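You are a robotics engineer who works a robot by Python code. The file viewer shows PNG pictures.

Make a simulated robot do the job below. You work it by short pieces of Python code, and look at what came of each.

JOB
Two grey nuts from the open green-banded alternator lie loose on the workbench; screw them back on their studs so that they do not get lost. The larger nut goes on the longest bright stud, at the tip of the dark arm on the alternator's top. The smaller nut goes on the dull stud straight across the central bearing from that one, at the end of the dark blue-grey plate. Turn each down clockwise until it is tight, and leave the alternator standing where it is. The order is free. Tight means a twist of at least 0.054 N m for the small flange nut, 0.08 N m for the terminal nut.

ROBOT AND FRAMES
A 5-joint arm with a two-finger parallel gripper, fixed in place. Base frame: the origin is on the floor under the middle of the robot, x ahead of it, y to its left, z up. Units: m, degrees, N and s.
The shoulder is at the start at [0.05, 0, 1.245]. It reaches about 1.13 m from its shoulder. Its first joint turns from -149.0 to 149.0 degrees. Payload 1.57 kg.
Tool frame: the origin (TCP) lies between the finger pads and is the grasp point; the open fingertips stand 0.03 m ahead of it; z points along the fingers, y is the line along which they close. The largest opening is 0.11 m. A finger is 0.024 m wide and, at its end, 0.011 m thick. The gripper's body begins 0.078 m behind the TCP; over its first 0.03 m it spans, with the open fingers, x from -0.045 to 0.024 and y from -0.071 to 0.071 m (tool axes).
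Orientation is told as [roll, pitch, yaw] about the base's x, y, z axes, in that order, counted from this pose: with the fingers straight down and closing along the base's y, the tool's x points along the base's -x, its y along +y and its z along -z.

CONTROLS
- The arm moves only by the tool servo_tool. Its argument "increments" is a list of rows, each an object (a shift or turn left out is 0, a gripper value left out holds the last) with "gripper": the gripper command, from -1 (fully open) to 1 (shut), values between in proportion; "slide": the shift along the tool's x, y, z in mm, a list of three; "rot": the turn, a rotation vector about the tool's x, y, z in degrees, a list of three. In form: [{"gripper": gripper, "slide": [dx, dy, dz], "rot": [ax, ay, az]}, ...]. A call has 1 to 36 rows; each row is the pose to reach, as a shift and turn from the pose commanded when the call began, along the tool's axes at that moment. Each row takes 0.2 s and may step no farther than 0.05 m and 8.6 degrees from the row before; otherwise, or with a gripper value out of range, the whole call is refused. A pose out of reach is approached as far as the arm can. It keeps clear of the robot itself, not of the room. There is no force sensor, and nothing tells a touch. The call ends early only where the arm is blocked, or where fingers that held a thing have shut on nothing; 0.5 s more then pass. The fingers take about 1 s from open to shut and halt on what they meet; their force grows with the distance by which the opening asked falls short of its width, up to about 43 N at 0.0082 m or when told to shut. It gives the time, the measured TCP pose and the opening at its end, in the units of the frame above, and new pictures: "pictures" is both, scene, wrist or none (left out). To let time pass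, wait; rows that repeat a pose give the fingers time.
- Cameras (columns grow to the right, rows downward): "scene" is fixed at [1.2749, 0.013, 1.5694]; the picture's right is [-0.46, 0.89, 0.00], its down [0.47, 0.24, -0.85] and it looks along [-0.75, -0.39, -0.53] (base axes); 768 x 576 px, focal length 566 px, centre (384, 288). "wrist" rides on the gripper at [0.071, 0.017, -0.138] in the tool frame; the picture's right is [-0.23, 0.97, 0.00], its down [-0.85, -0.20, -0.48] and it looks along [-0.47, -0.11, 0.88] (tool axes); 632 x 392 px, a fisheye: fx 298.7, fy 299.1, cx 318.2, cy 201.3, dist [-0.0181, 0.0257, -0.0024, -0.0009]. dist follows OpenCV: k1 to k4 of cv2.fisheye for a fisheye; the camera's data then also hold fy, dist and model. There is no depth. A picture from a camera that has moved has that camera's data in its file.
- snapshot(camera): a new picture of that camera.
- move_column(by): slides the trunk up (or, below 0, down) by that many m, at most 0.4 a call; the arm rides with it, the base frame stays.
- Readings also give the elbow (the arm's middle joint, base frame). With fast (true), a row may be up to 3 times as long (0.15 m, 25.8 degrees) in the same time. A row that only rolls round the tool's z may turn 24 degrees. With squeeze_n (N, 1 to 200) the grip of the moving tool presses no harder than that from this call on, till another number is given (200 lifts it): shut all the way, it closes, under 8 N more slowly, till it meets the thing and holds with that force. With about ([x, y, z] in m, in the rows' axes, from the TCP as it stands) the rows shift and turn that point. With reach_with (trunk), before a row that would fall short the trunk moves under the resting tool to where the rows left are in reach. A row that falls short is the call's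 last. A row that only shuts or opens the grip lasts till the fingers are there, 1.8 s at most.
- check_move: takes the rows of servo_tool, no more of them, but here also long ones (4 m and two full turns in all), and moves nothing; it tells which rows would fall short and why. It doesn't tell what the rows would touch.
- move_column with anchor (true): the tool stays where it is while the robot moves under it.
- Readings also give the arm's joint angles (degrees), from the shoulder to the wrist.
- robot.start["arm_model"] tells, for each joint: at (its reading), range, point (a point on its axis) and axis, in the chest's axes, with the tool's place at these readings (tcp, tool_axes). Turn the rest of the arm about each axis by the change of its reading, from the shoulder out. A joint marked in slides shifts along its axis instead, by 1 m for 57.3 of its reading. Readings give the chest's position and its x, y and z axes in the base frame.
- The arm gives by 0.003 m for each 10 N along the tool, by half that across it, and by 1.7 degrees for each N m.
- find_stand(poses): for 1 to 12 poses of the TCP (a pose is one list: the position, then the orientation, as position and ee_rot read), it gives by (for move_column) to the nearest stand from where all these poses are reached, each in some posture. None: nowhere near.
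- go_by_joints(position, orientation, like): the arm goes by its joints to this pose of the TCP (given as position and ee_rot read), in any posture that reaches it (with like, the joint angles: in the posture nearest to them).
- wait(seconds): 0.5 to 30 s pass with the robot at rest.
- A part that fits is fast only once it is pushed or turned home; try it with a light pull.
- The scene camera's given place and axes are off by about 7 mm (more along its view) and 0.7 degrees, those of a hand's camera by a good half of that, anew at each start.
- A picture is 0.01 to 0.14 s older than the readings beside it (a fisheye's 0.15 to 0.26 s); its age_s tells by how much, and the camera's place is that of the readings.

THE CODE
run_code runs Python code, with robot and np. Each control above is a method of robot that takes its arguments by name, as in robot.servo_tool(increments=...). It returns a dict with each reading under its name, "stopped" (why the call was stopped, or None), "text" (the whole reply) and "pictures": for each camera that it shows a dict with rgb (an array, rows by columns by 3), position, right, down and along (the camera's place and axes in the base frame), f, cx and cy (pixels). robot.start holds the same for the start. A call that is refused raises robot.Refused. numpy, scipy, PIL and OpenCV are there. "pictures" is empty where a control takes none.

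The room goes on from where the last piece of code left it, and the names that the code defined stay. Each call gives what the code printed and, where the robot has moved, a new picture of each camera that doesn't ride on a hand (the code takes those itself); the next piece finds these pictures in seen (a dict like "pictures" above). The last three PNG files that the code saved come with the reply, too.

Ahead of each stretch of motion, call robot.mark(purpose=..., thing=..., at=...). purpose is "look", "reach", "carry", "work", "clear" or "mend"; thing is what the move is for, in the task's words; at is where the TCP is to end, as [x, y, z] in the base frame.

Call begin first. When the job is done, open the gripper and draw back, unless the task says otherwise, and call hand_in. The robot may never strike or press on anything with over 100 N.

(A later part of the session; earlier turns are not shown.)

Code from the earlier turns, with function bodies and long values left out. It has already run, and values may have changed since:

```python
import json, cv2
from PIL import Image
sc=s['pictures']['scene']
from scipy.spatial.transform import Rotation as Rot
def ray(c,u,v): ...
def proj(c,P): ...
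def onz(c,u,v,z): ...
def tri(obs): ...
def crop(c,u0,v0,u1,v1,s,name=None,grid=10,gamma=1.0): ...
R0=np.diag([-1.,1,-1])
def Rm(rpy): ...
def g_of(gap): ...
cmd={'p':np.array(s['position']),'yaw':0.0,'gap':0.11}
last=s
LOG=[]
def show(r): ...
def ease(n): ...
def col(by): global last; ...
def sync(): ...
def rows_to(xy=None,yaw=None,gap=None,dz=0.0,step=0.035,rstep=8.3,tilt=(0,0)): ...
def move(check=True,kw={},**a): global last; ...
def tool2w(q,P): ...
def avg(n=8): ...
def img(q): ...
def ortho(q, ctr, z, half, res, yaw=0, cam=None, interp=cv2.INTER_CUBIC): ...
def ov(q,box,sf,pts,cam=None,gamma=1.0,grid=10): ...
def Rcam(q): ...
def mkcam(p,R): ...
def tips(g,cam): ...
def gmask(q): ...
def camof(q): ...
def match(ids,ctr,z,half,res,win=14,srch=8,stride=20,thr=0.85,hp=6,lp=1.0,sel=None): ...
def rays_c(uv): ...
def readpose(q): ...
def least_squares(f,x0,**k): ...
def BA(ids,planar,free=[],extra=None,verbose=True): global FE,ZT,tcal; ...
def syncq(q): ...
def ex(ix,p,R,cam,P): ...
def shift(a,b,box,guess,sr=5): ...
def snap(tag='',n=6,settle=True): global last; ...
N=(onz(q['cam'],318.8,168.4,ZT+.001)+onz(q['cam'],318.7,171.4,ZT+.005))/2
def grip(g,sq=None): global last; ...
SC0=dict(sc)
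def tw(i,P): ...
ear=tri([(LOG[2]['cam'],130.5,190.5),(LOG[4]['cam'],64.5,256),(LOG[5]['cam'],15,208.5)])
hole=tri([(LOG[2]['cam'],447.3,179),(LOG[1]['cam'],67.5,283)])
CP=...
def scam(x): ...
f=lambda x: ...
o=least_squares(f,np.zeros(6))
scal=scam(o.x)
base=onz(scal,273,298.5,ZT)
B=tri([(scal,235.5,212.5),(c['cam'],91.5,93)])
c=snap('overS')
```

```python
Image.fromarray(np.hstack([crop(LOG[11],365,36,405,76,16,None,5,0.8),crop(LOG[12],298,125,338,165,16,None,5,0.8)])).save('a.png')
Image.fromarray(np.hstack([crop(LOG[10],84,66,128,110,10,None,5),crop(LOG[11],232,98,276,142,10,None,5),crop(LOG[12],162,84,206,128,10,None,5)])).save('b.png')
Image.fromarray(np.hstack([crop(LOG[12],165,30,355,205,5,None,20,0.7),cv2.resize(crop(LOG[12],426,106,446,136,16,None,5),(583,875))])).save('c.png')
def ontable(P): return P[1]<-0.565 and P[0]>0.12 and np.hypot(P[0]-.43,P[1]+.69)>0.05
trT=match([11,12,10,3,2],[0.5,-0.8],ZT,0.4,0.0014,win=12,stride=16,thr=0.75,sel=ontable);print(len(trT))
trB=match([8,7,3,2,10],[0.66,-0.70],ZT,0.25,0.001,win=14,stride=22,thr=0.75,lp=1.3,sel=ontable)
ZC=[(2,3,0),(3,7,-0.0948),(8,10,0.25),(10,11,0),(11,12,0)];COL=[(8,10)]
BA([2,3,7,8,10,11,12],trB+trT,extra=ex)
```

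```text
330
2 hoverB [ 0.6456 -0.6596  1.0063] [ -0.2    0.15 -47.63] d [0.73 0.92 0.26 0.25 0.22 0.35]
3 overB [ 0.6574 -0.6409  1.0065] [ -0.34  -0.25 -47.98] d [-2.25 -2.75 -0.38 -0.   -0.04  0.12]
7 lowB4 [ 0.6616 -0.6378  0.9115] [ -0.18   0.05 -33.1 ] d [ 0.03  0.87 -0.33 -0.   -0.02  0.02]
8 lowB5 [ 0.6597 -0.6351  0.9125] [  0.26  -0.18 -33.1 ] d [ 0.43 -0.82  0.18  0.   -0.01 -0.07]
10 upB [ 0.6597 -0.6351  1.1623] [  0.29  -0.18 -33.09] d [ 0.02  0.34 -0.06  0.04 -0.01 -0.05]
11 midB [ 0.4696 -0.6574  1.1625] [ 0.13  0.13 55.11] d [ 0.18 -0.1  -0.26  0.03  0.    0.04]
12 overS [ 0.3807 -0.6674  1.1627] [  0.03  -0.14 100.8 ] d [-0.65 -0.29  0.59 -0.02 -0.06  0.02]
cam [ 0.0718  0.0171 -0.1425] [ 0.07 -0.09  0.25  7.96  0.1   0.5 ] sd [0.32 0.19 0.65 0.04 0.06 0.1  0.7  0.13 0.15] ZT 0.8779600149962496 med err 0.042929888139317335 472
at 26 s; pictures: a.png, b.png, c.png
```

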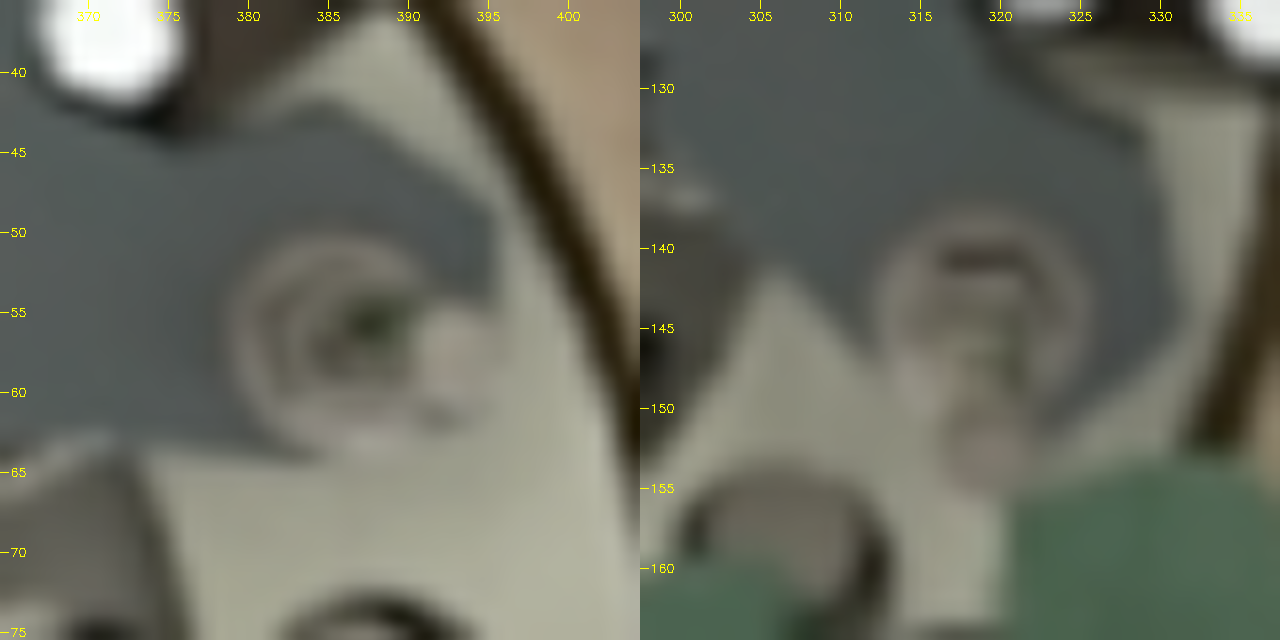

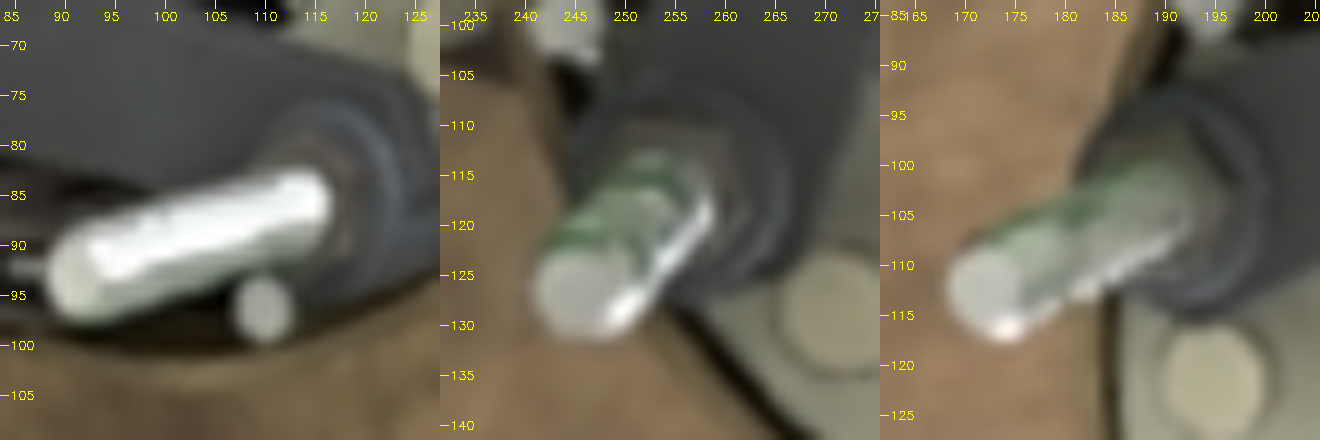

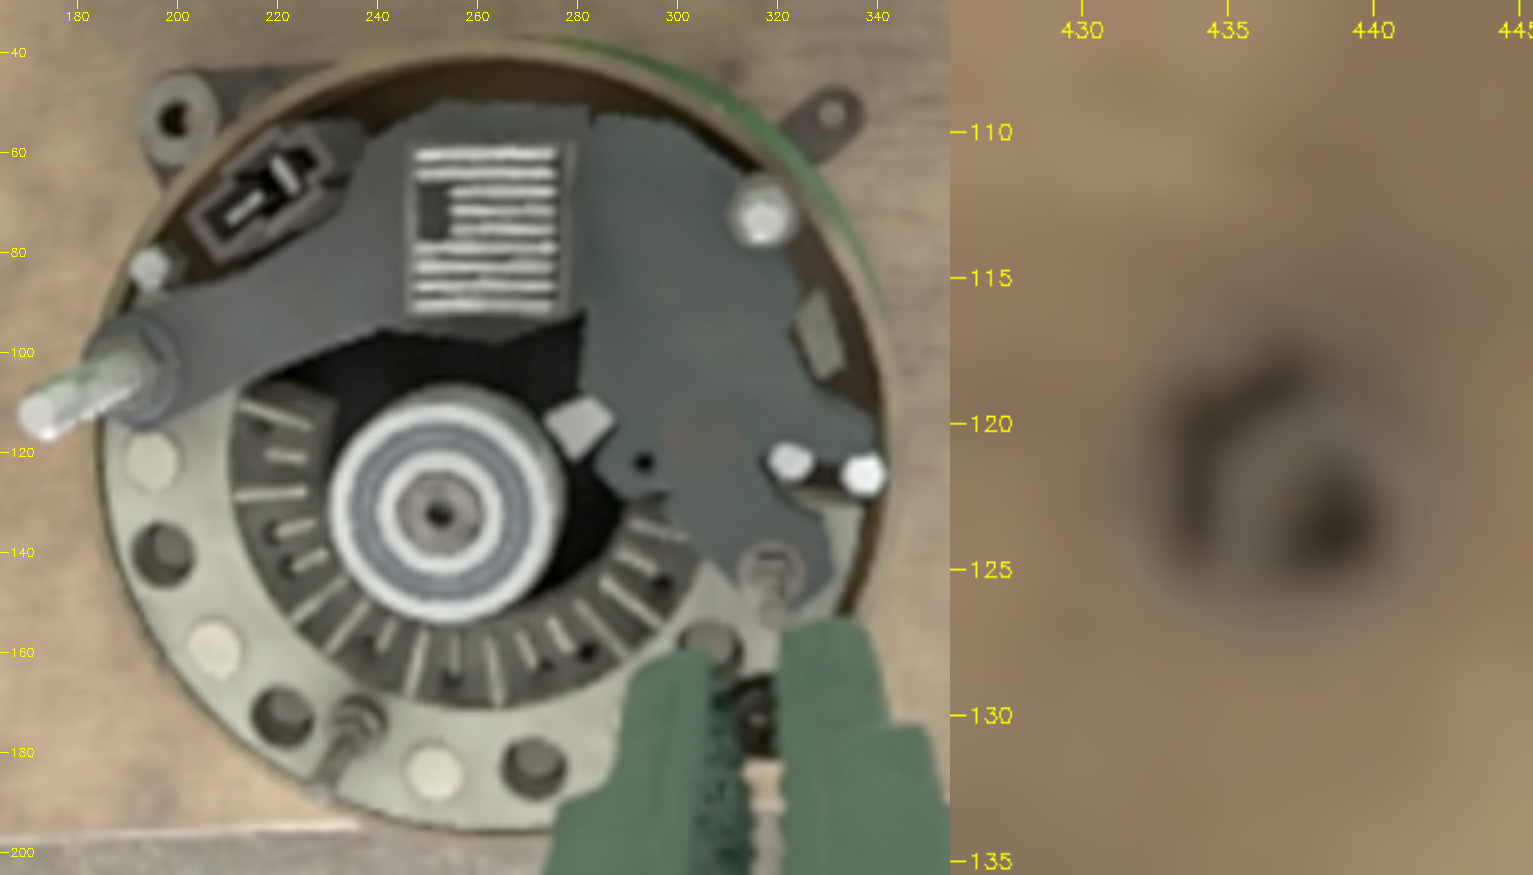

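```python
MAN={'St':[(11,(392.8,57.6)),(12,(319.1,152.9))],'Sb':[(11,(385.6,56.7)),(12,(318.8,144.6))],'Sn':[(11,(386.6,57)),(12,(318.8,145.7))],
'Bt':[(10,(91.3,93.2)),(11,(245.0,127.0)),(12,(171.9,112.2))],'Bb':[(10,(113.2,86.3)),(11,(254,117)),(12,(188.7,103.8))],
'bear':[(10,(80.5,29.5)),(11,(325.3,88.5)),(12,(252.5,132.3))],'disc':[(11,(271,128.7)),(12,(194.7,121.6))],'pin':[(10,(109.7,96.5)),(11,(244,100.3)),(12,(194.3,83.3))],'dot':[(11,(383.8,29.8)),(12,(337.3,124.2))]}
for k,v in MAN.items(): print(k,tri([(LOG[i]['cam'],*uv) for i,uv in v]))
AC=tri([(LOG[i]['cam'],*uv) for i,uv in MAN['bear']])[0];ZR=tri([(LOG[i]['cam'],*uv) for i,uv in MAN['disc']])[0][2]
ST=tri([(LOG[i]['cam'],*uv) for i,uv in MAN['St']])[0];SB=tri([(LOG[i]['cam'],*uv) for i,uv in MAN['Sb']])[0]
def orow(ids,P,half=0.008,res=0.00004,rad=(),gain=1.5,off=20,yaw=0):
    out=[]
    for i in ids:
        o=np.clip((ortho(LOG[i],P,P[2],half,res,yaw,LOG[i]['cam'],cv2.INTER_LANCZOS4)[0]-off)*gain,0,255).astype(np.uint8).copy();n=o.shape[0]
        for r in rad: cv2.circle(o,(n//2,n//2),int(r/res),(255,0,0),1)
        out.append(o)
    return np.hstack(out)
Image.fromarray(np.vstack([orow([11,12],ST,rad=[.002],gain=2.5,off=60),orow([11,12],SB,rad=[.0055],gain=2.5,off=60)])).save('a.png')
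Image.fromarray(orow([10,11,12],[AC[0],AC[1],ZR],0.075,0.0003,gain=1.2,off=0)).save('b.png')
```

```text
St (array([ 0.3798, -0.6663,  1.0903]), [array([0.02, 0.  ]), array([-0.02, -0.02])])
Sb (array([ 0.3801, -0.667 ,  1.0711]), [array([0.36, 0.01]), array([-0.24, -0.24])])
Sn (array([ 0.38  , -0.6667,  1.0733]), [array([0.27, 0.01]), array([-0.18, -0.18])])
Bt (array([ 0.4849, -0.7117,  1.106 ]), [array([ 0.08, -0.94]), array([-0.33, -0.07]), array([-0.53, -0.44])])
Bb (array([ 0.4847, -0.7117,  1.0744]), [array([ 0.05, -0.64]), array([-0.18, -0.01]), array([-0.35, -0.35])])
bear (array([ 0.43  , -0.6851,  1.0867]), [array([-0.01, -0.23]), array([ 0.26, -0.  ]), array([-0.35, -0.36])])
disc (array([ 0.4854, -0.6943,  1.0664]), [array([ 0.45, -0.05]), array([-0.34, -0.24])])
pin (array([ 0.4813, -0.7274,  1.0652]), [array([ 0.13, -0.83]), array([-0.11, -0.36]), array([-0.76, -0.32])])
dot (array([ 0.3642, -0.6822,  1.0651]), [array([0.36, 0.01]), array([-0.24, -0.24])])
at 26 s; pictures: a.png, b.png
```

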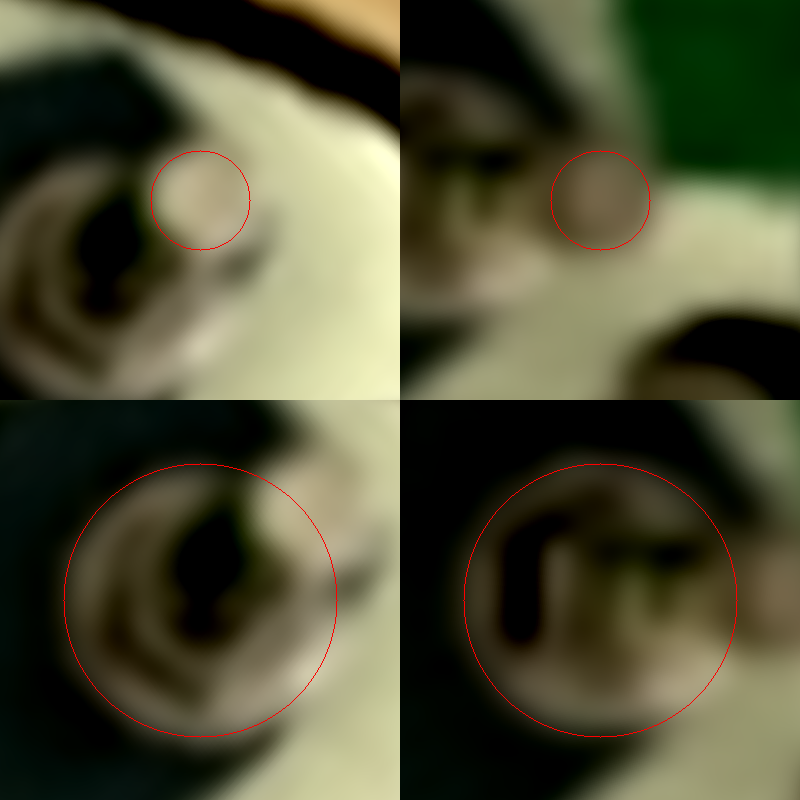

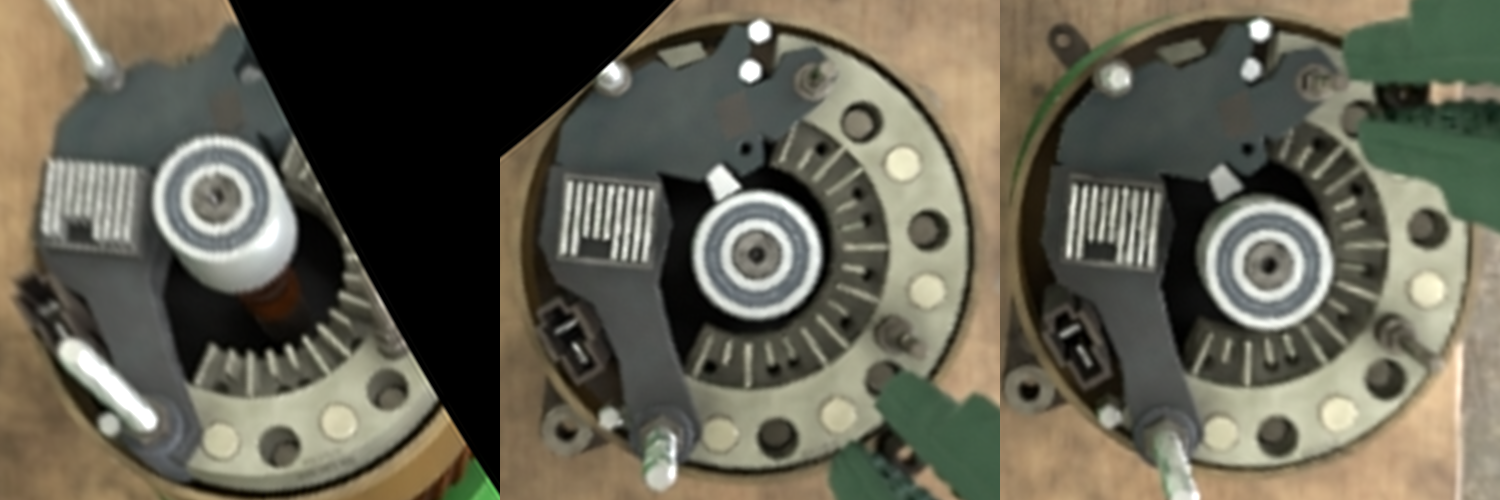

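```python
def blob(q,P,r,sign=1,res=0.0002,srch=0.003,ring=None):
    # centre of a round mark of radius r lying level at height P[2]
    half=r*1.35+srch
    o,uv,PP=ortho(q,P,P[2],half,res,0,q['cam']);n=o.shape[0]
    m=cv2.remap(gmask(q),uv[...,0],uv[...,1],cv2.INTER_NEAREST)
    k=int(r*1.35/res);
    if not m[n//2-k:n//2+k,n//2-k:n//2+k].all(): return None
    yy,xx=np.mgrid[-k:k+1,-k:k+1];rr=np.hypot(xx,yy)*res
    T=((r-rr)/0.0005*np.exp(-((rr-r)/0.0007)**2/2)*sign).astype(np.float32)
    M=rr<r*1.35;T=T*M;T[M]-=T[M].mean()
    g=o.mean(2).astype(np.float32)
    R_=cv2.matchTemplate(g,T,cv2.TM_CCORR);_,mx,_,(a,b)=cv2.minMaxLoc(R_)
    if a in (0,R_.shape[1]-1) or b in (0,R_.shape[0]-1): return None
    da=(R_[b,a+1]-R_[b,a-1])/2/(2*R_[b,a]-R_[b,a+1]-R_[b,a-1]);db=(R_[b+1,a]-R_[b-1,a])/2/(2*R_[b,a]-R_[b+1,a]-R_[b-1,a])
    Q=PP[b+k,a+k]+np.array([db,da,0])*res
    return proj(q['cam'],Q)
q=LOG[12]
LM=[(AC.copy(),0.0062,-1)]+[(onz(q['cam'],u,v,ZR),0.0046,1) for u,v in ((194.7,121.6),(207.3,159.3),(251.6,184))]+[(onz(q['cam'],u,v,ZR),0.0052,-1) for u,v in ((197,140),(221,172.5),(271.2,183))]+[(onz(q['cam'],337.3,124.2,1.0651),0.0035,1),(tri([(LOG[11]['cam'],371,37.5),(q['cam'],322.5,121.7)])[0],0.0035,1)]
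trA=[]
for P,r,sg in LM:
    t=[(i,blob(LOG[i],P,r,sg)) for i in (10,11,12)];t=[a for a in t if a[1] is not None];trA.append(t);print(P,t)
ids=[2,3,7,8,10,11,12]
PF=BA(ids,trB+trT,trA*4+list(MAN.values()),extra=ex)
for k in range(len(LM)): print(PF[k],FE[k].round(2).tolist())
PM=dict(zip(MAN,PF[4*len(LM):]))
for k,e in zip(MAN,FE[4*len(LM):]): print(k,PM[k],e.round(2).tolist())
LM=[(PF[k],LM[k][1],LM[k][2]) for k in range(len(LM))]
zb=LOG[8]['P'][2]-ZT;print('nut bottom in tool',zb)
print(onz(tcal,317.3,173.8,zb-.0025),onz(tcal,317.5,163.9,zb-.0003),onz(tcal,317.7,181.6,zb-.005))
```

```text
[ 0.43   -0.6851  1.0867] [(10, array([81.3328, 30.6784])), (11, array([325.5254,  87.2637])), (12, array([253.3641, 131.5927]))]
[ 0.4852 -0.6941  1.0664] [(10, array([128.6951,  69.9   ])), (11, array([271.5289, 128.5262])), (12, array([194.9653, 121.4034]))]
[ 0.4796 -0.6586  1.0664] [(10, array([144.876 ,  32.9422])), (12, array([207.5906, 159.2733]))]
[ 0.4418 -0.6319  1.0664] [(11, array([362.3318, 139.4345]))]
[ 0.486  -0.6773  1.0664] [(10, array([139.4035,  53.0515])), (11, array([287.0549, 141.6921])), (12, array([196.9903, 141.3418]))]
[ 0.4688 -0.6449  1.0664] [(12, array([219.9218, 173.1504]))]
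[ 0.4237 -0.6319  1.0664] [(11, array([379.2197, 124.3971]))]
[ 0.364  -0.6819  1.0651] [(11, array([384.2001,  29.9652])), (12, array([337.2688, 124.4849]))]
[ 0.3763 -0.685   1.0661] [(11, array([371.5149,  37.5628])), (12, array([322.7488, 121.8079]))]
Traceback (most recent call last):
  File "code13", line 6, in least_squares
    return so.least_squares(f,x0,jac=J,max_nfev=40)
           ~~~~~~~~~~~~~~~~^^^^^^^^^^^^^^^^^^^^^^^^
  File "code13", line 5, in J
    f0=f(x);return np.array([(f(x+1e-3*e)-f(x-1e-3*e))/2e-3 for e in np.eye(len(x))]).T
                              ~^^^^^^^^^^
  File "code14", line 24, in f
    ct,cR,z,p,R,X=un(x);P,e=pts(x);e=e/0.2
                            ~~~^^^
  File "code14", line 21, in pts
    P=np.linalg.solve(A,b[...,None])[...,0];w=1/((P[ti]-C)**2).sum(1)
      ~~~~~~~~~~~~~~~^^^^^^^^^^^^^^^
numpy.linalg.LinAlgError: Singular matrix
at 26 s; pictures: none, as the robot has not moved
```

```python
LM=[(AC.copy(),0.0095,1)]+[LM[k] for k in (1,2,7,8)]
def lmtracks(ids):
    out=[]
    for P,r,sg in LM:
        t=[(i,blob(LOG[i],P,r,sg,srch=0.002)) for i in ids];out.append([a for a in t if a[1] is not None])
    return out
trA=lmtracks([10,11,12]);print(trA[0])
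PF=BA(ids,trB+trT,trA*4+list(MAN.values()),extra=ex)
for k in range(len(LM)): print(PF[k],FE[k].round(2).tolist())
PM=dict(zip(MAN,PF[4*len(LM):]))
for k,e in zip(MAN,FE[4*len(LM):]): print(k,PM[k],e.round(2).tolist())
LM=[(PF[k],LM[k][1],LM[k][2]) for k in range(len(LM))]
zb=LOG[8]['P'][2]-ZT;print('nut bottom in tool',zb)
print(onz(tcal,317.3,173.8,zb-.0025),onz(tcal,317.5,163.9,zb-.0003),onz(tcal,317.7,181.6,zb-.005))
from collections import Counter
print(Counter(tuple(o[0] for o in t) for t in trT))
```

```text
[(10, array([81.0912, 30.4059])), (11, array([325.5982,  88.5782])), (12, array([252.5743, 132.2563]))]
Traceback (most recent call last):
  File "code13", line 6, in least_squares
    return so.least_squares(f,x0,jac=J,max_nfev=40)
           ~~~~~~~~~~~~~~~~^^^^^^^^^^^^^^^^^^^^^^^^
  File "code13", line 5, in J
    f0=f(x);return np.array([(f(x+1e-3*e)-f(x-1e-3*e))/2e-3 for e in np.eye(len(x))]).T
                                          ~^^^^^^^^^^
  File "code14", line 24, in f
    ct,cR,z,p,R,X=un(x);P,e=pts(x);e=e/0.2
                            ~~~^^^
  File "code14", line 21, in pts
    P=np.linalg.solve(A,b[...,None])[...,0];w=1/((P[ti]-C)**2).sum(1)
      ~~~~~~~~~~~~~~~^^^^^^^^^^^^^^^
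numpy.linalg.LinAlgError: Singular matrix
at 26 s; pictures: none, as the robot has not moved
```

```python
print([len(t) for t in trA],[l[0] for l in LM])
LM=[l for l,t in zip(LM,trA) if len(t)>1];trA=[t for t in trA if len(t)>1]
PF=BA(ids,trB+trT,trA*4+list(MAN.values()),extra=ex)
for k in range(len(LM)): print(PF[k],FE[k].round(2).tolist())
PM=dict(zip(MAN,PF[4*len(LM):]))
for k,e in zip(MAN,FE[4*len(LM):]): print(k,PM[k],e.round(2).tolist())
LM=[(PF[k],LM[k][1],LM[k][2]) for k in range(len(LM))]
zb=LOG[8]['P'][2]-ZT;print('nut bottom in tool',zb)
print(onz(tcal,317.3,173.8,zb-.0025),onz(tcal,317.5,163.9,zb-.0003),onz(tcal,317.7,181.6,zb-.005))
from collections import Counter
print(Counter(tuple(o[0] for o in t) for t in trT))
```

```text
[3, 2, 1, 2, 2] [array([ 0.43  , -0.6851,  1.0867]), array([ 0.4852, -0.6941,  1.0664]), array([ 0.4796, -0.6586,  1.0664]), array([ 0.364 , -0.6819,  1.0651]), array([ 0.3763, -0.685 ,  1.0661])]
2 hoverB [ 0.6455 -0.6596  1.0063] [ -0.21   0.19 -47.65] d [0.62 0.94 0.22 0.27 0.25 0.33]
3 overB [ 0.6573 -0.6409  1.0064] [ -0.35  -0.21 -48.  ] d [-2.32 -2.76 -0.41  0.02 -0.01  0.1 ]
7 lowB4 [ 0.6616 -0.6378  0.9115] [ -0.19   0.07 -33.12] d [ 0.01  0.89 -0.35  0.   -0.   -0.  ]
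8 lowB5 [ 0.6597 -0.6351  0.9125] [  0.25  -0.16 -33.12] d [ 0.42 -0.8   0.15  0.01  0.01 -0.09]
10 upB [ 0.6596 -0.6351  1.1623] [  0.28  -0.15 -33.12] d [-0.08  0.39 -0.09  0.04  0.02 -0.07]
11 midB [ 0.4696 -0.6572  1.1625] [ 0.17  0.15 55.13] d [ 0.18  0.03 -0.23  0.04  0.04  0.05]
12 overS [ 0.3808 -0.6677  1.1628] [  0.03  -0.23 100.84] d [-0.53 -0.51  0.71  0.07 -0.04  0.06]
cam [ 0.0721  0.0172 -0.1428] [ 0.02 -0.1   0.33  8.28  0.13  0.57] sd [0.31 0.19 0.65 0.04 0.06 0.1  0.7  0.13 0.15] ZT 0.8782840988580707 med err 0.04594722604753901 497
[ 0.43   -0.6849  1.0862] [[-0.01, -0.56], [-0.23, 0.01], [-0.06, -0.14]]
[ 0.4855 -0.6942  1.0654] [[-0.0, 0.0], [0.0, 0.0]]
[ 0.3641 -0.6819  1.0655] [[-0.0, -0.0], [0.0, 0.0]]
[ 0.3759 -0.6846  1.0656] [[0.02, 0.0], [-0.01, -0.01]]
St [ 0.3797 -0.6662  1.0905] [[-0.27, -0.01], [0.19, 0.19]]
Sb [ 0.38   -0.6669  1.0713] [[0.09, 0.0], [-0.06, -0.06]]
Sn [ 0.38   -0.6666  1.0735] [[0.01, 0.0], [-0.0, -0.0]]
Bt [ 0.4847 -0.7116  1.1062] [[0.06, -0.43], [-0.26, -0.09], [-0.08, 0.02]]
Bb [ 0.4845 -0.7116  1.0747] [[0.02, -0.19], [-0.15, -0.01], [-0.0, 0.0]]
bear [ 0.4299 -0.685   1.0869] [[-0.01, 0.31], [0.2, 0.04], [0.01, 0.0]]
disc [ 0.4855 -0.6944  1.0664] [[0.2, -0.02], [-0.17, -0.12]]
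pin [ 0.4811 -0.7273  1.0654] [[0.13, -0.45], [-0.05, -0.34], [-0.42, 0.04]]
dot [ 0.3641 -0.6821  1.0652] [[0.1, 0.0], [-0.07, -0.07]]
nut bottom in tool 0.03423281298636516
[-0.0007 -0.0006  0.0317] [0.005  0.0009 0.0339] [-0.005  -0.0013  0.0292]
Counter({(11, 12): 96, (10, 3, 2): 89, (11, 10): 63, (12, 10, 3, 2): 24, (11, 12, 10): 19, (11, 10, 3, 2): 13, (12, 10): 7, (10, 3): 5, (10, 2): 5, (12, 10, 2): 3, (11, 12, 10, 3): 2, (11, 10, 3): 1, (11, 12, 10, 3, 2): 1, (12, 10, 3): 1, (12, 3, 2): 1})
at 26 s; pictures: none, as the robot has not moved
```

```python
def locate(i,refs=(12,11),ctr=(0.45,-0.78),half=0.34,res=0.0014,verbose=True,sel=ontable,useLM=True):
    q=LOG[i]
    for it in range(2):
        PP=[];UV=[]
        for rf in refs:
            for t in match([rf,i],ctr,ZT,half,res,win=12,stride=16,thr=0.75,sel=sel):
                PP.append(onz(LOG[rf]['cam'],*t[0][1],ZT));UV.append(t[1][1])
        nt=len(PP);nl=0
        if useLM:
            for P,r,sg in LM:
                uv=blob(q,P,r,sg,srch=0.0025)
                if uv is not None: PP.append(P);UV.append(uv);nl+=1
        PP=np.array(PP);UV=np.array(UV);W=np.r_[np.ones(nt),np.full(nl,2.)][:,None]
        p0,Rr=readpose(q)
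        def cm(x):
            p=p0+x[:3]*1e-3;R=Rot.from_rotvec(x[3:],degrees=True).as_matrix()@Rr
            return p,R,mkcam(p+R@tcal['position'],R@Rcam(tcal))
        def f(x):
            e=(proj(cm(x)[2],PP)-UV)/.25;nn=(e**2).sum(1,keepdims=True)+1e-12
            return np.r_[(W*e*np.sqrt(np.log1p(nn)/nn)).ravel(),x[:3]/.7,x[3:]/.07]
        o=least_squares(f,np.zeros(6));q['P'],q['R'],q['cam']=cm(o.x)
    e=proj(q['cam'],PP)-UV
    if verbose: print('loc',q['P'],Rot.from_matrix(q['R']@R0.T).as_euler('xyz',degrees=True).round(2),'n',nt,'med',np.median(np.hypot(*e[:nt].T)).round(2),'LM',e[nt:].round(2).tolist())
    return q
def nudge(dxy,R=None,**kw):
    global last
    R=Rm(last['ee_rot']) if R is None else R
    d=R.T@np.array([dxy[0],dxy[1],0])*1000
    n=max(1,int(np.ceil(np.linalg.norm(d)/3)))
    last=robot.servo_tool(increments=[{'slide':[float(d[0]*(k+1)/n),float(d[1]*(k+1)/n),0]} for k in range(n)],**kw)
    cmd['p'][:2]+=dxy;show(last)
STUD=np.array([0.3798,-0.6665,1.0905]);NH=np.array([-0.0006,-0.0002,0.0342])
def err(q): 
    e=STUD-(q['P']+q['R']@NH);print('stud - nut bottom (mm)',(e*1000).round(2),'in tool',(q['R'].T@e*1000).round(2));return e
e=err(LOG[12])
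robot.mark(purpose='carry',thing='small flange nut onto the dull stud',at=[0.3798,-0.667,1.124])
nudge(e[:2])
col(-0.033)
c=snap('aboveS');locate(len(LOG)-1);e=err(c)
Image.fromarray(ov(c,(285,140,355,200),14,[proj(c['cam'],STUD),proj(c['cam'],[STUD[0],STUD[1],1.0713])],gamma=0.6,grid=5)).save('a.png')
crop(c['scene'],255,170,315,230,14,'b.png',5,0.8)
```

```text
stud - nut bottom (mm) [ -1.02   0.41 -38.09] in tool [-0.44  0.91 38.1 ]
t 26.9 p [0.3797, -0.6679, 1.1621] rot [0.1, -0.2, 100.8] gap 0.0069 j [63.7, 0.0, 0.0, 12.9, 0.0, -90.2, -164.5] chest 1.3993 stopped None
t 27.9 p [0.3797, -0.6683, 1.1277] rot [0.1, -0.2, 100.8] gap 0.0069 j [63.7, 0.0, 0.0, 12.9, 0.0, -90.2, -164.4] chest 1.3676 stopped None
t 28.4 p [0.3796, -0.6683, 1.1278] rot [0.1, -0.2, 100.8] gap 0.0069 j [63.7, 0.0, 0.0, 12.9, 0.0, -90.2, -164.5] chest 1.3678 stopped None
pic 13 aboveS [ 0.3795 -0.6672  1.1288] [0.232, 0.232, 0.232, 0.232, 0.232, 0.232]
loc [ 0.3796 -0.6671  1.1295] [  0.05  -0.24 100.78] n 263 med 0.05 LM [[0.02, -0.15], [0.02, -0.03], [-0.1, 0.0], [-0.26, 0.41]]
stud - nut bottom (mm) [ 0.16 -0.2  -4.82] in tool [ 0.25 -0.12  4.82]
at 28 s; pictures: scene, a.png, b.png
```

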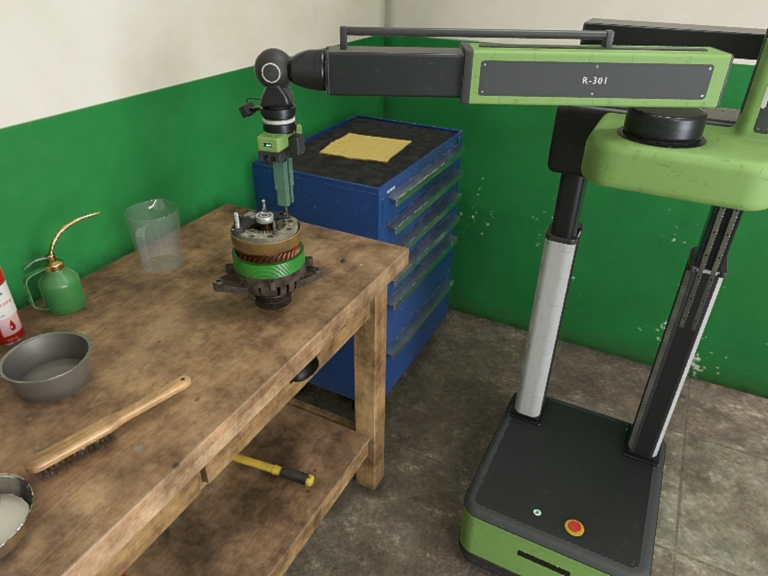

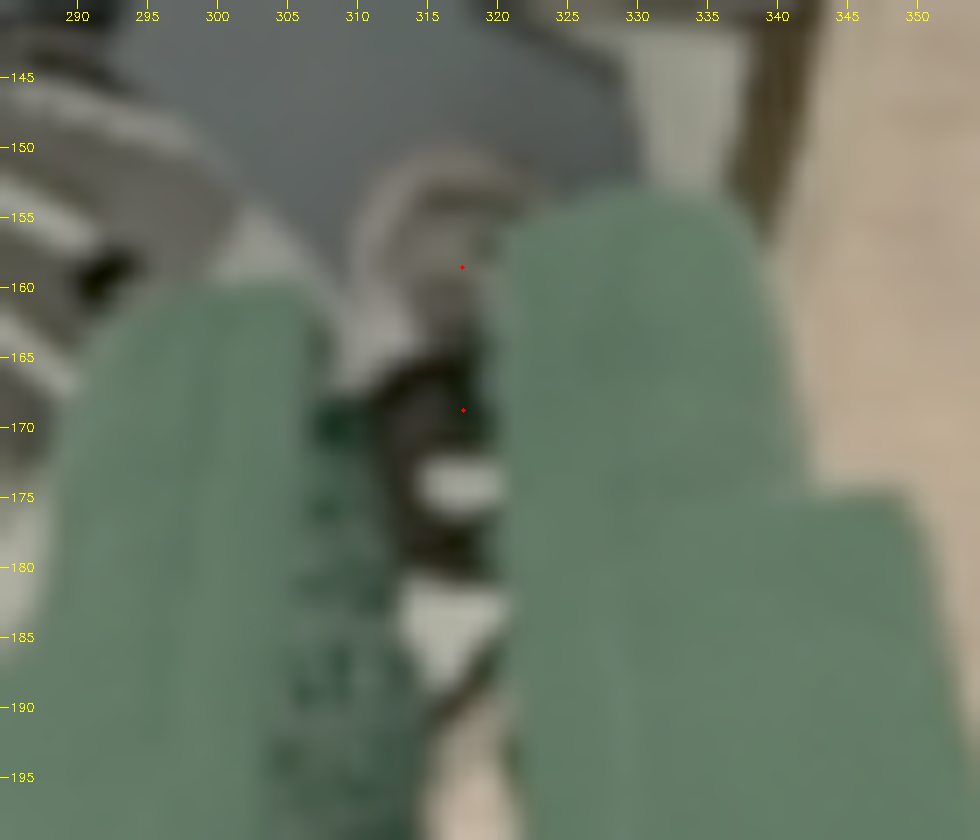

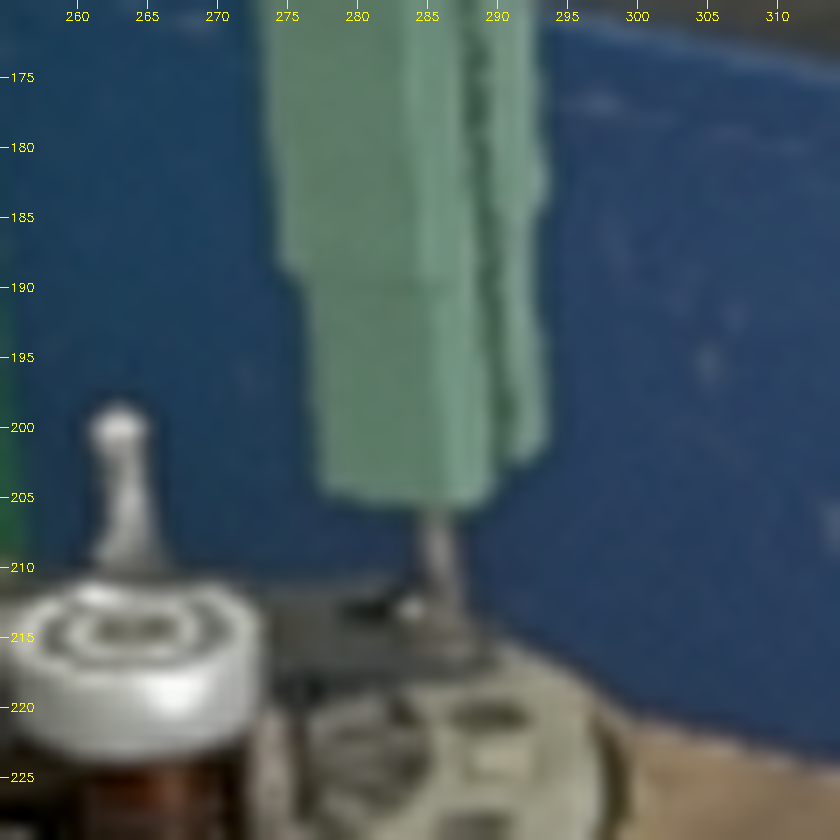

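```python
ZCMD=c['P'][2]
def colz(by):
    global ZCMD
    ZCMD+=by;return col(by)
def look(tag,box=(285,140,355,200)):
    global c,e
    c=snap(tag);locate(len(LOG)-1);e=err(c);print('z meas - z cmd (mm)',round((c['P'][2]-ZCMD)*1000,2),'chest tilt',last['chest axes'][2])
    a=ov(c,box,10,[proj(c['cam'],STUD)],gamma=0.6,grid=5)
    u,v=proj(scal,STUD).astype(int);b=crop(c['scene'],u-25,v-25,u+25,v+25,12,None,5,0.8)
    Image.fromarray(np.hstack([a,b])).save(tag+'.png')
colz(-0.0056)
look('onS')
```

```text
t 29.1 p [0.3797, -0.6676, 1.1231] rot [0.1, -0.2, 100.8] gap 0.0069 j [63.7, 0.0, 0.0, 12.9, 0.0, -90.2, -164.5] chest 1.3622 stopped None
t 29.7 p [0.3797, -0.6675, 1.1232] rot [0.1, -0.2, 100.8] gap 0.0069 j [63.7, 0.0, 0.0, 12.9, 0.0, -90.2, -164.5] chest 1.3622 stopped None
pic 14 onS [ 0.3798 -0.667   1.1238] [0.22, 0.22, 0.22, 0.22, 0.22, 0.22]
loc [ 0.3795 -0.6673  1.1242] [  0.02  -0.23 100.78] n 256 med 0.06 LM [[0.04, -0.1], [-0.29, -0.24], [-0.08, -0.02], [0.21, 0.41]]
stud - nut bottom (mm) [0.28 0.01 0.49] in tool [ 0.04 -0.27 -0.49]
z meas - z cmd (mm) 0.29 chest tilt [-0.0001, -0.0001, 1.0]
at 30 s; pictures: scene, onS.png
```

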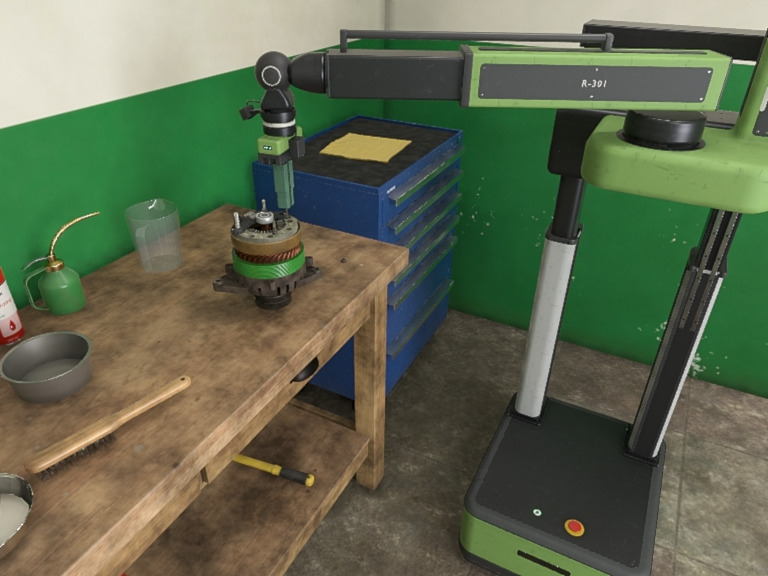

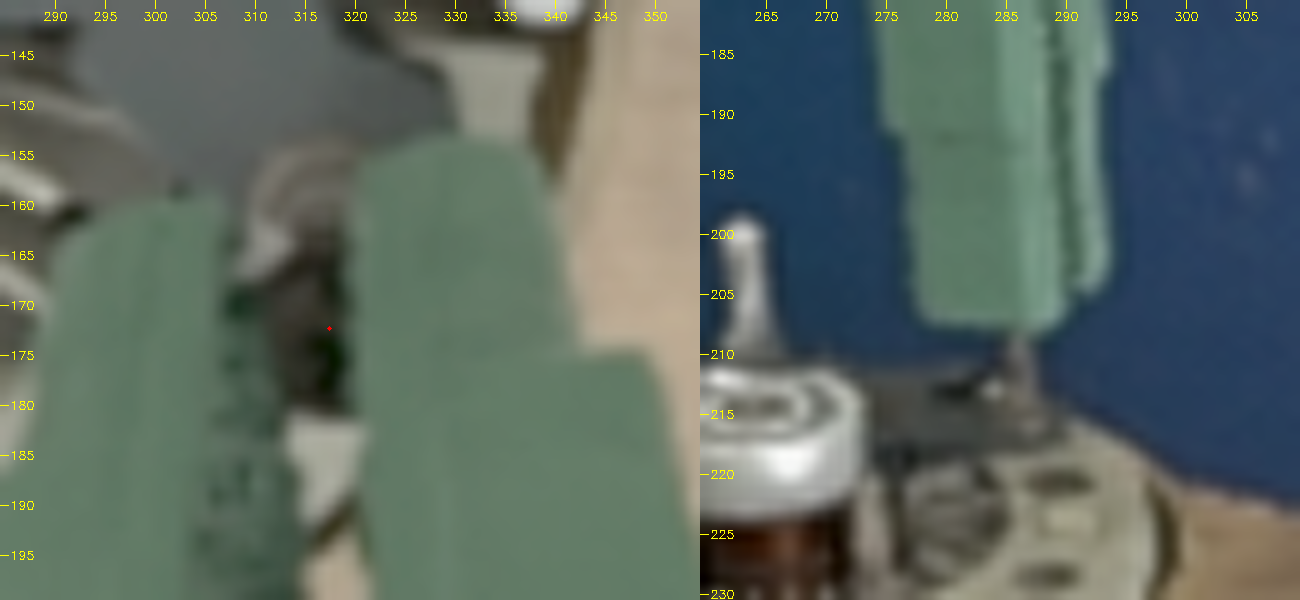

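```python
robot.mark(purpose='work',thing='small flange nut: screw it down the dull stud',at=[0.3798,-0.667,1.108])
colz(-0.0012)
look('onS2')
```

```text
t 30.3 p [0.379, -0.6669, 1.1225] rot [0.1, -0.2, 100.8] gap 0.0069 j [63.7, 0.0, 0.0, 12.9, 0.0, -90.2, -164.5] chest 1.3602 stopped None
t 30.8 p [0.3789, -0.667, 1.1225] rot [0.1, -0.2, 100.8] gap 0.0069 j [63.7, 0.0, 0.0, 12.9, 0.0, -90.2, -164.5] chest 1.3602 stopped None
pic 15 onS2 [ 0.3792 -0.6669  1.1228] [0.219, 0.219, 0.219, 0.219, 0.219, 0.219]
loc [ 0.3794 -0.6673  1.1231] [  0.02  -0.23 100.78] n 251 med 0.06 LM [[0.01, -0.08], [-0.17, -0.03], [-0.04, -0.01], [0.09, 0.08]]
stud - nut bottom (mm) [0.4  0.08 1.65] in tool [-0.02 -0.41 -1.65]
z meas - z cmd (mm) 0.33 chest tilt [-0.0001, -0.0001, 1.0]
at 31 s; pictures: scene, onS2.png
```

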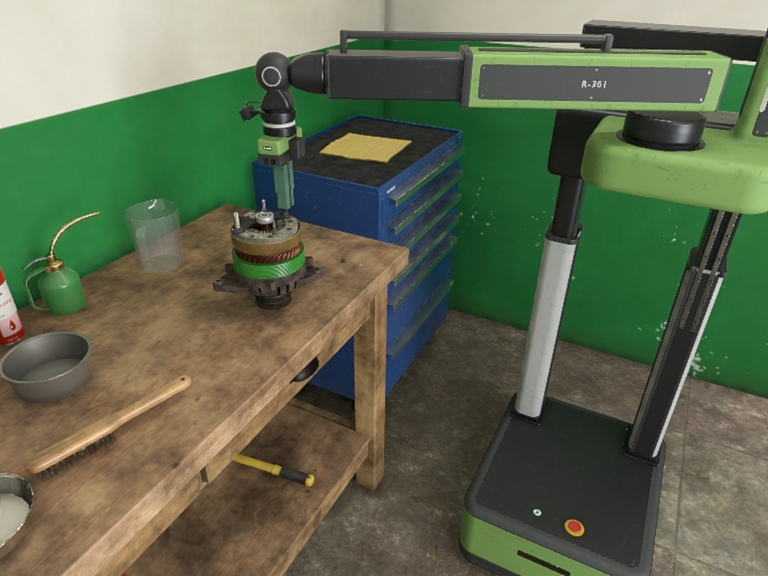

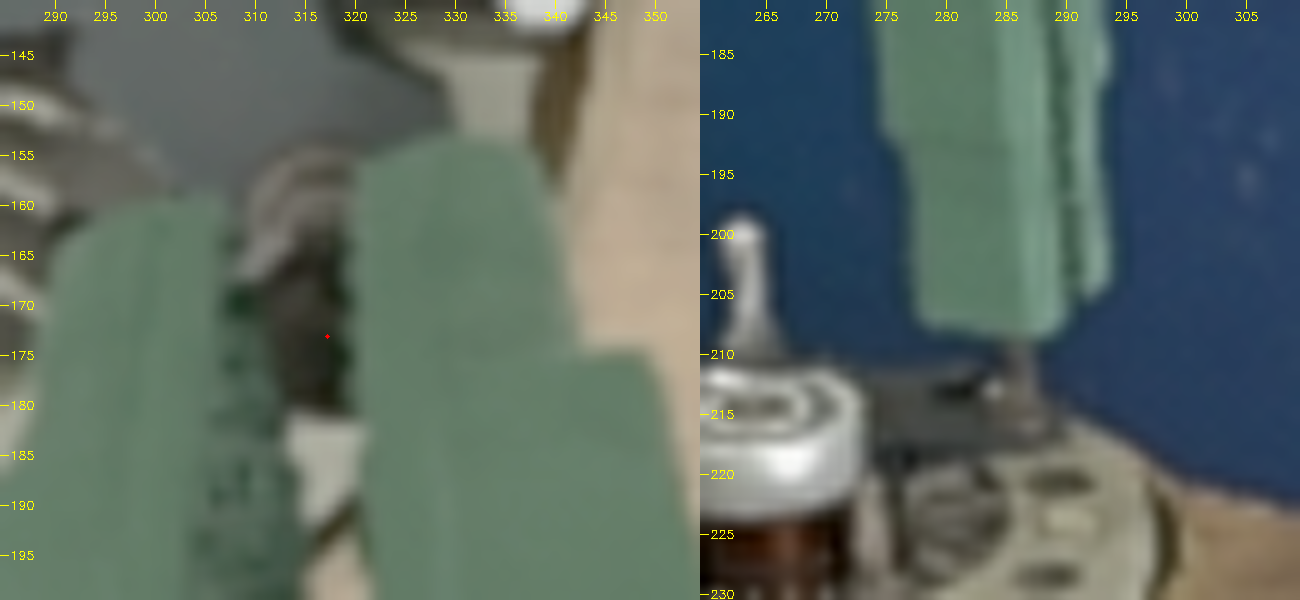

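```python
def edge(q,v0=176,v1=187,u0=316,u1=320):
    g=img(q)[v0:v1,u0:u1].mean((1,2));d=np.diff(g);k=d.argmax();lo=max(k-2,0);w=d[lo:k+3].clip(0)
    return round(float(v0+.5+(w*np.arange(lo,lo+len(w))).sum()/w.sum()),2)
print([edge(LOG[i]) for i in (10,12,13,14,15)])
colz(-0.0013)
look('onS3');print(edge(c))
```

```text
[181.78, 181.67, 181.61, 181.64, 181.64]
t 31.4 p [0.3796, -0.6677, 1.1214] rot [0.1, -0.2, 100.8] gap 0.0069 j [63.7, 0.0, 0.0, 12.9, 0.0, -90.2, -164.4] chest 1.3573 stopped None
t 31.9 p [0.3795, -0.6677, 1.1214] rot [0.1, -0.2, 100.8] gap 0.0069 j [63.7, 0.0, 0.0, 12.9, 0.0, -90.2, -164.5] chest 1.3573 stopped None
pic 16 onS3 [ 0.38   -0.6675  1.1218] [0.251, 0.251, 0.251, 0.251, 0.251, 0.251]
loc [ 0.3799 -0.6672  1.1219] [  0.05  -0.22 100.78] n 251 med 0.05 LM [[0.04, -0.08], [-0.17, 0.01], [-0.01, -0.1], [0.02, 0.2]]
stud - nut bottom (mm) [-0.11 -0.09  2.8 ] in tool [ 0.05  0.13 -2.8 ]
z meas - z cmd (mm) 0.48 chest tilt [-0.0002, 0.0, 1.0]
181.72
at 32 s; pictures: scene, onS3.png
```

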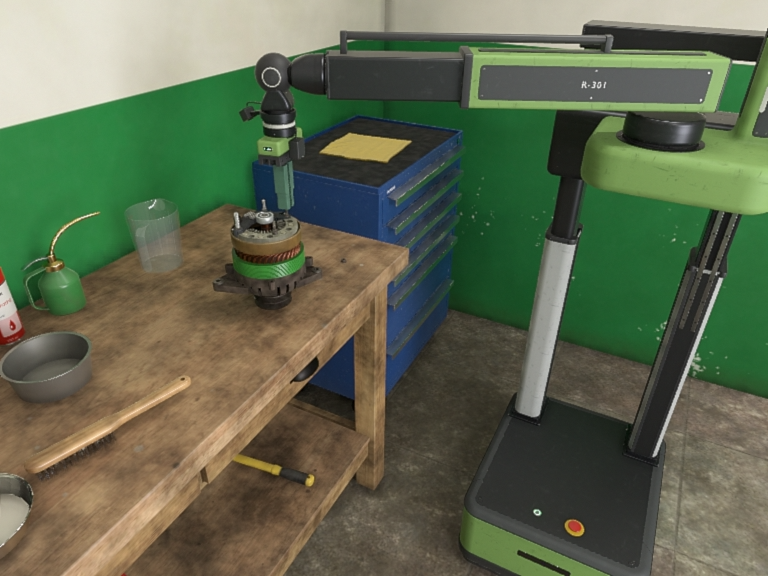

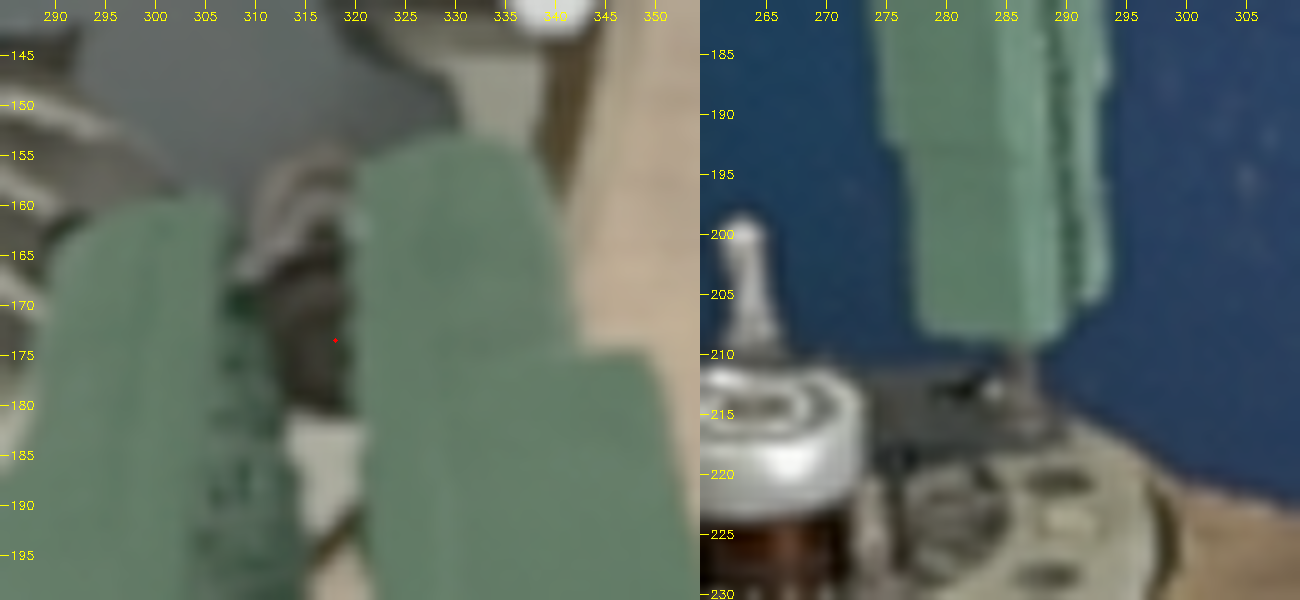

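```python
def turnrows(a,step=23.5,g=None):
    n=2
    while True:
        v=np.ones(n);v[0]=v[-1]=0.6
        if abs(a)*v.max()/v.sum()<=step: break
        n+=1
    rows=[{'rot':[0,0,float(a*t)]} for t in np.cumsum(v)/v.sum()]
    if g is not None:
        for r in rows: r['gripper']=g
    return rows
def turn(a,step=23.5,pre=None,**kw):
    global last
    rows=([{'gripper':pre}] if pre is not None else [])+turnrows(a,step)
    last=robot.servo_tool(increments=rows,**kw);cmd['yaw']-=a;show(last)
    if 'out of reach' in last['text'] or last['stopped']: print(last['text']);raise RuntimeError('short')
print(robot.check_move(increments=turnrows(330,16),about=[-0.0005,0,0.032])['text'])
colz(-0.0005)
turn(330,16,about=[-0.0005,0,0.032])
look('turn1');print(edge(c))
```

```text
every row is in reach
t 32.4 p [0.3794, -0.6677, 1.1214] rot [0.1, -0.2, 100.8] gap 0.0069 j [63.7, 0.0, 0.0, 12.9, 0.0, -90.2, -164.5] chest 1.3573 stopped None
t 37.3 p [0.3796, -0.6675, 1.1209] rot [-0.2, -0.3, 131.1] gap 0.0069 j [63.7, 0.0, 0.0, 12.9, 0.1, -90.3, 165.2] chest 1.3568 stopped None
t 37.8 p [0.3796, -0.6675, 1.1209] rot [-0.2, -0.3, 131.2] gap 0.0069 j [63.7, 0.0, 0.0, 12.9, 0.1, -90.3, 165.1] chest 1.3568 stopped None
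pic 17 turn1 [ 0.3793 -0.6668  1.1216] [0.23, 0.23, 0.23, 0.23, 0.23, 0.23]
loc [ 0.3804 -0.667   1.1215] [ -0.18  -0.33 131.13] n 96 med 0.06 LM [[-0.02, -0.06], [-0.75, 1.39]]
stud - nut bottom (mm) [-0.31 -0.3   3.17] in tool [ 0.    0.42 -3.17]
z meas - z cmd (mm) 0.61 chest tilt [-0.0001, 0.0, 1.0]
182.5
at 38 s; pictures: scene, turn1.png
```

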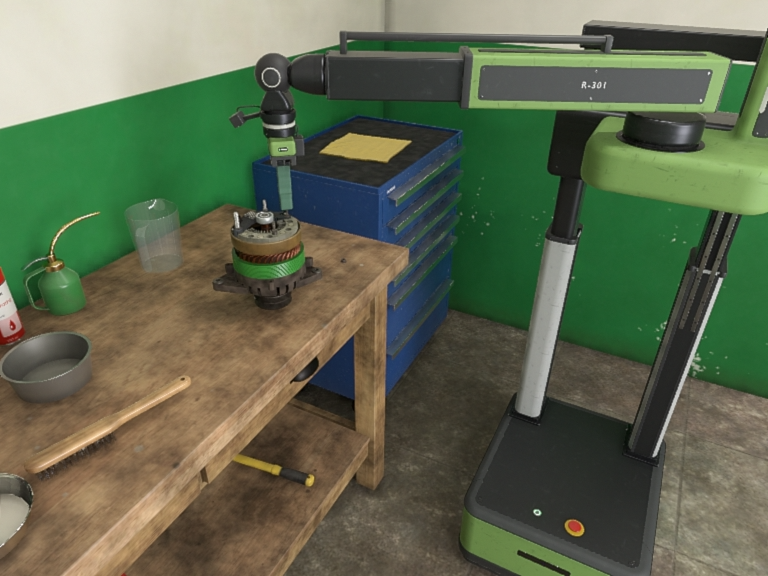

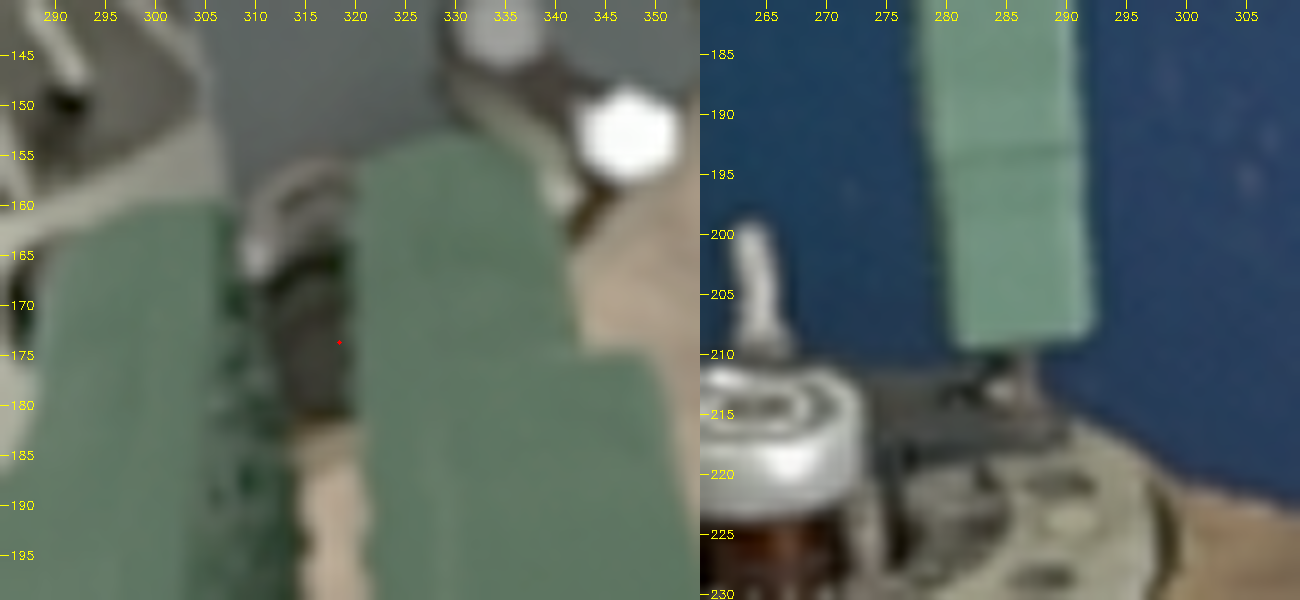

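```python
grip(g_of(0.016))
look('open1',(295,150,345,210))
crop(c,300,150,336,190,24,'a.png',5,0.6)
```

```text
t 38.3 p [0.3794, -0.6675, 1.1209] rot [-0.2, -0.3, 131.2] gap 0.0161 j [63.7, 0.0, 0.0, 12.9, 0.1, -90.3, 165.1] chest 1.3568 stopped None
t 38.8 p [0.3794, -0.6675, 1.1209] rot [-0.2, -0.3, 131.2] gap 0.0161 j [63.7, 0.0, 0.0, 12.9, 0.1, -90.3, 165.1] chest 1.3568 stopped None
pic 18 open1 [ 0.3791 -0.6668  1.1216] [0.252, 0.252, 0.252, 0.252, 0.252, 0.252]
loc [ 0.3802 -0.667   1.1215] [ -0.19  -0.33 131.17] n 94 med 0.06 LM [[-0.02, -0.07], [-0.76, 1.43]]
stud - nut bottom (mm) [-0.09 -0.26  3.16] in tool [ 0.12  0.23 -3.17]
z meas - z cmd (mm) 0.61 chest tilt [-0.0002, 0.0, 1.0]
at 39 s; pictures: scene, open1.png, a.png
```

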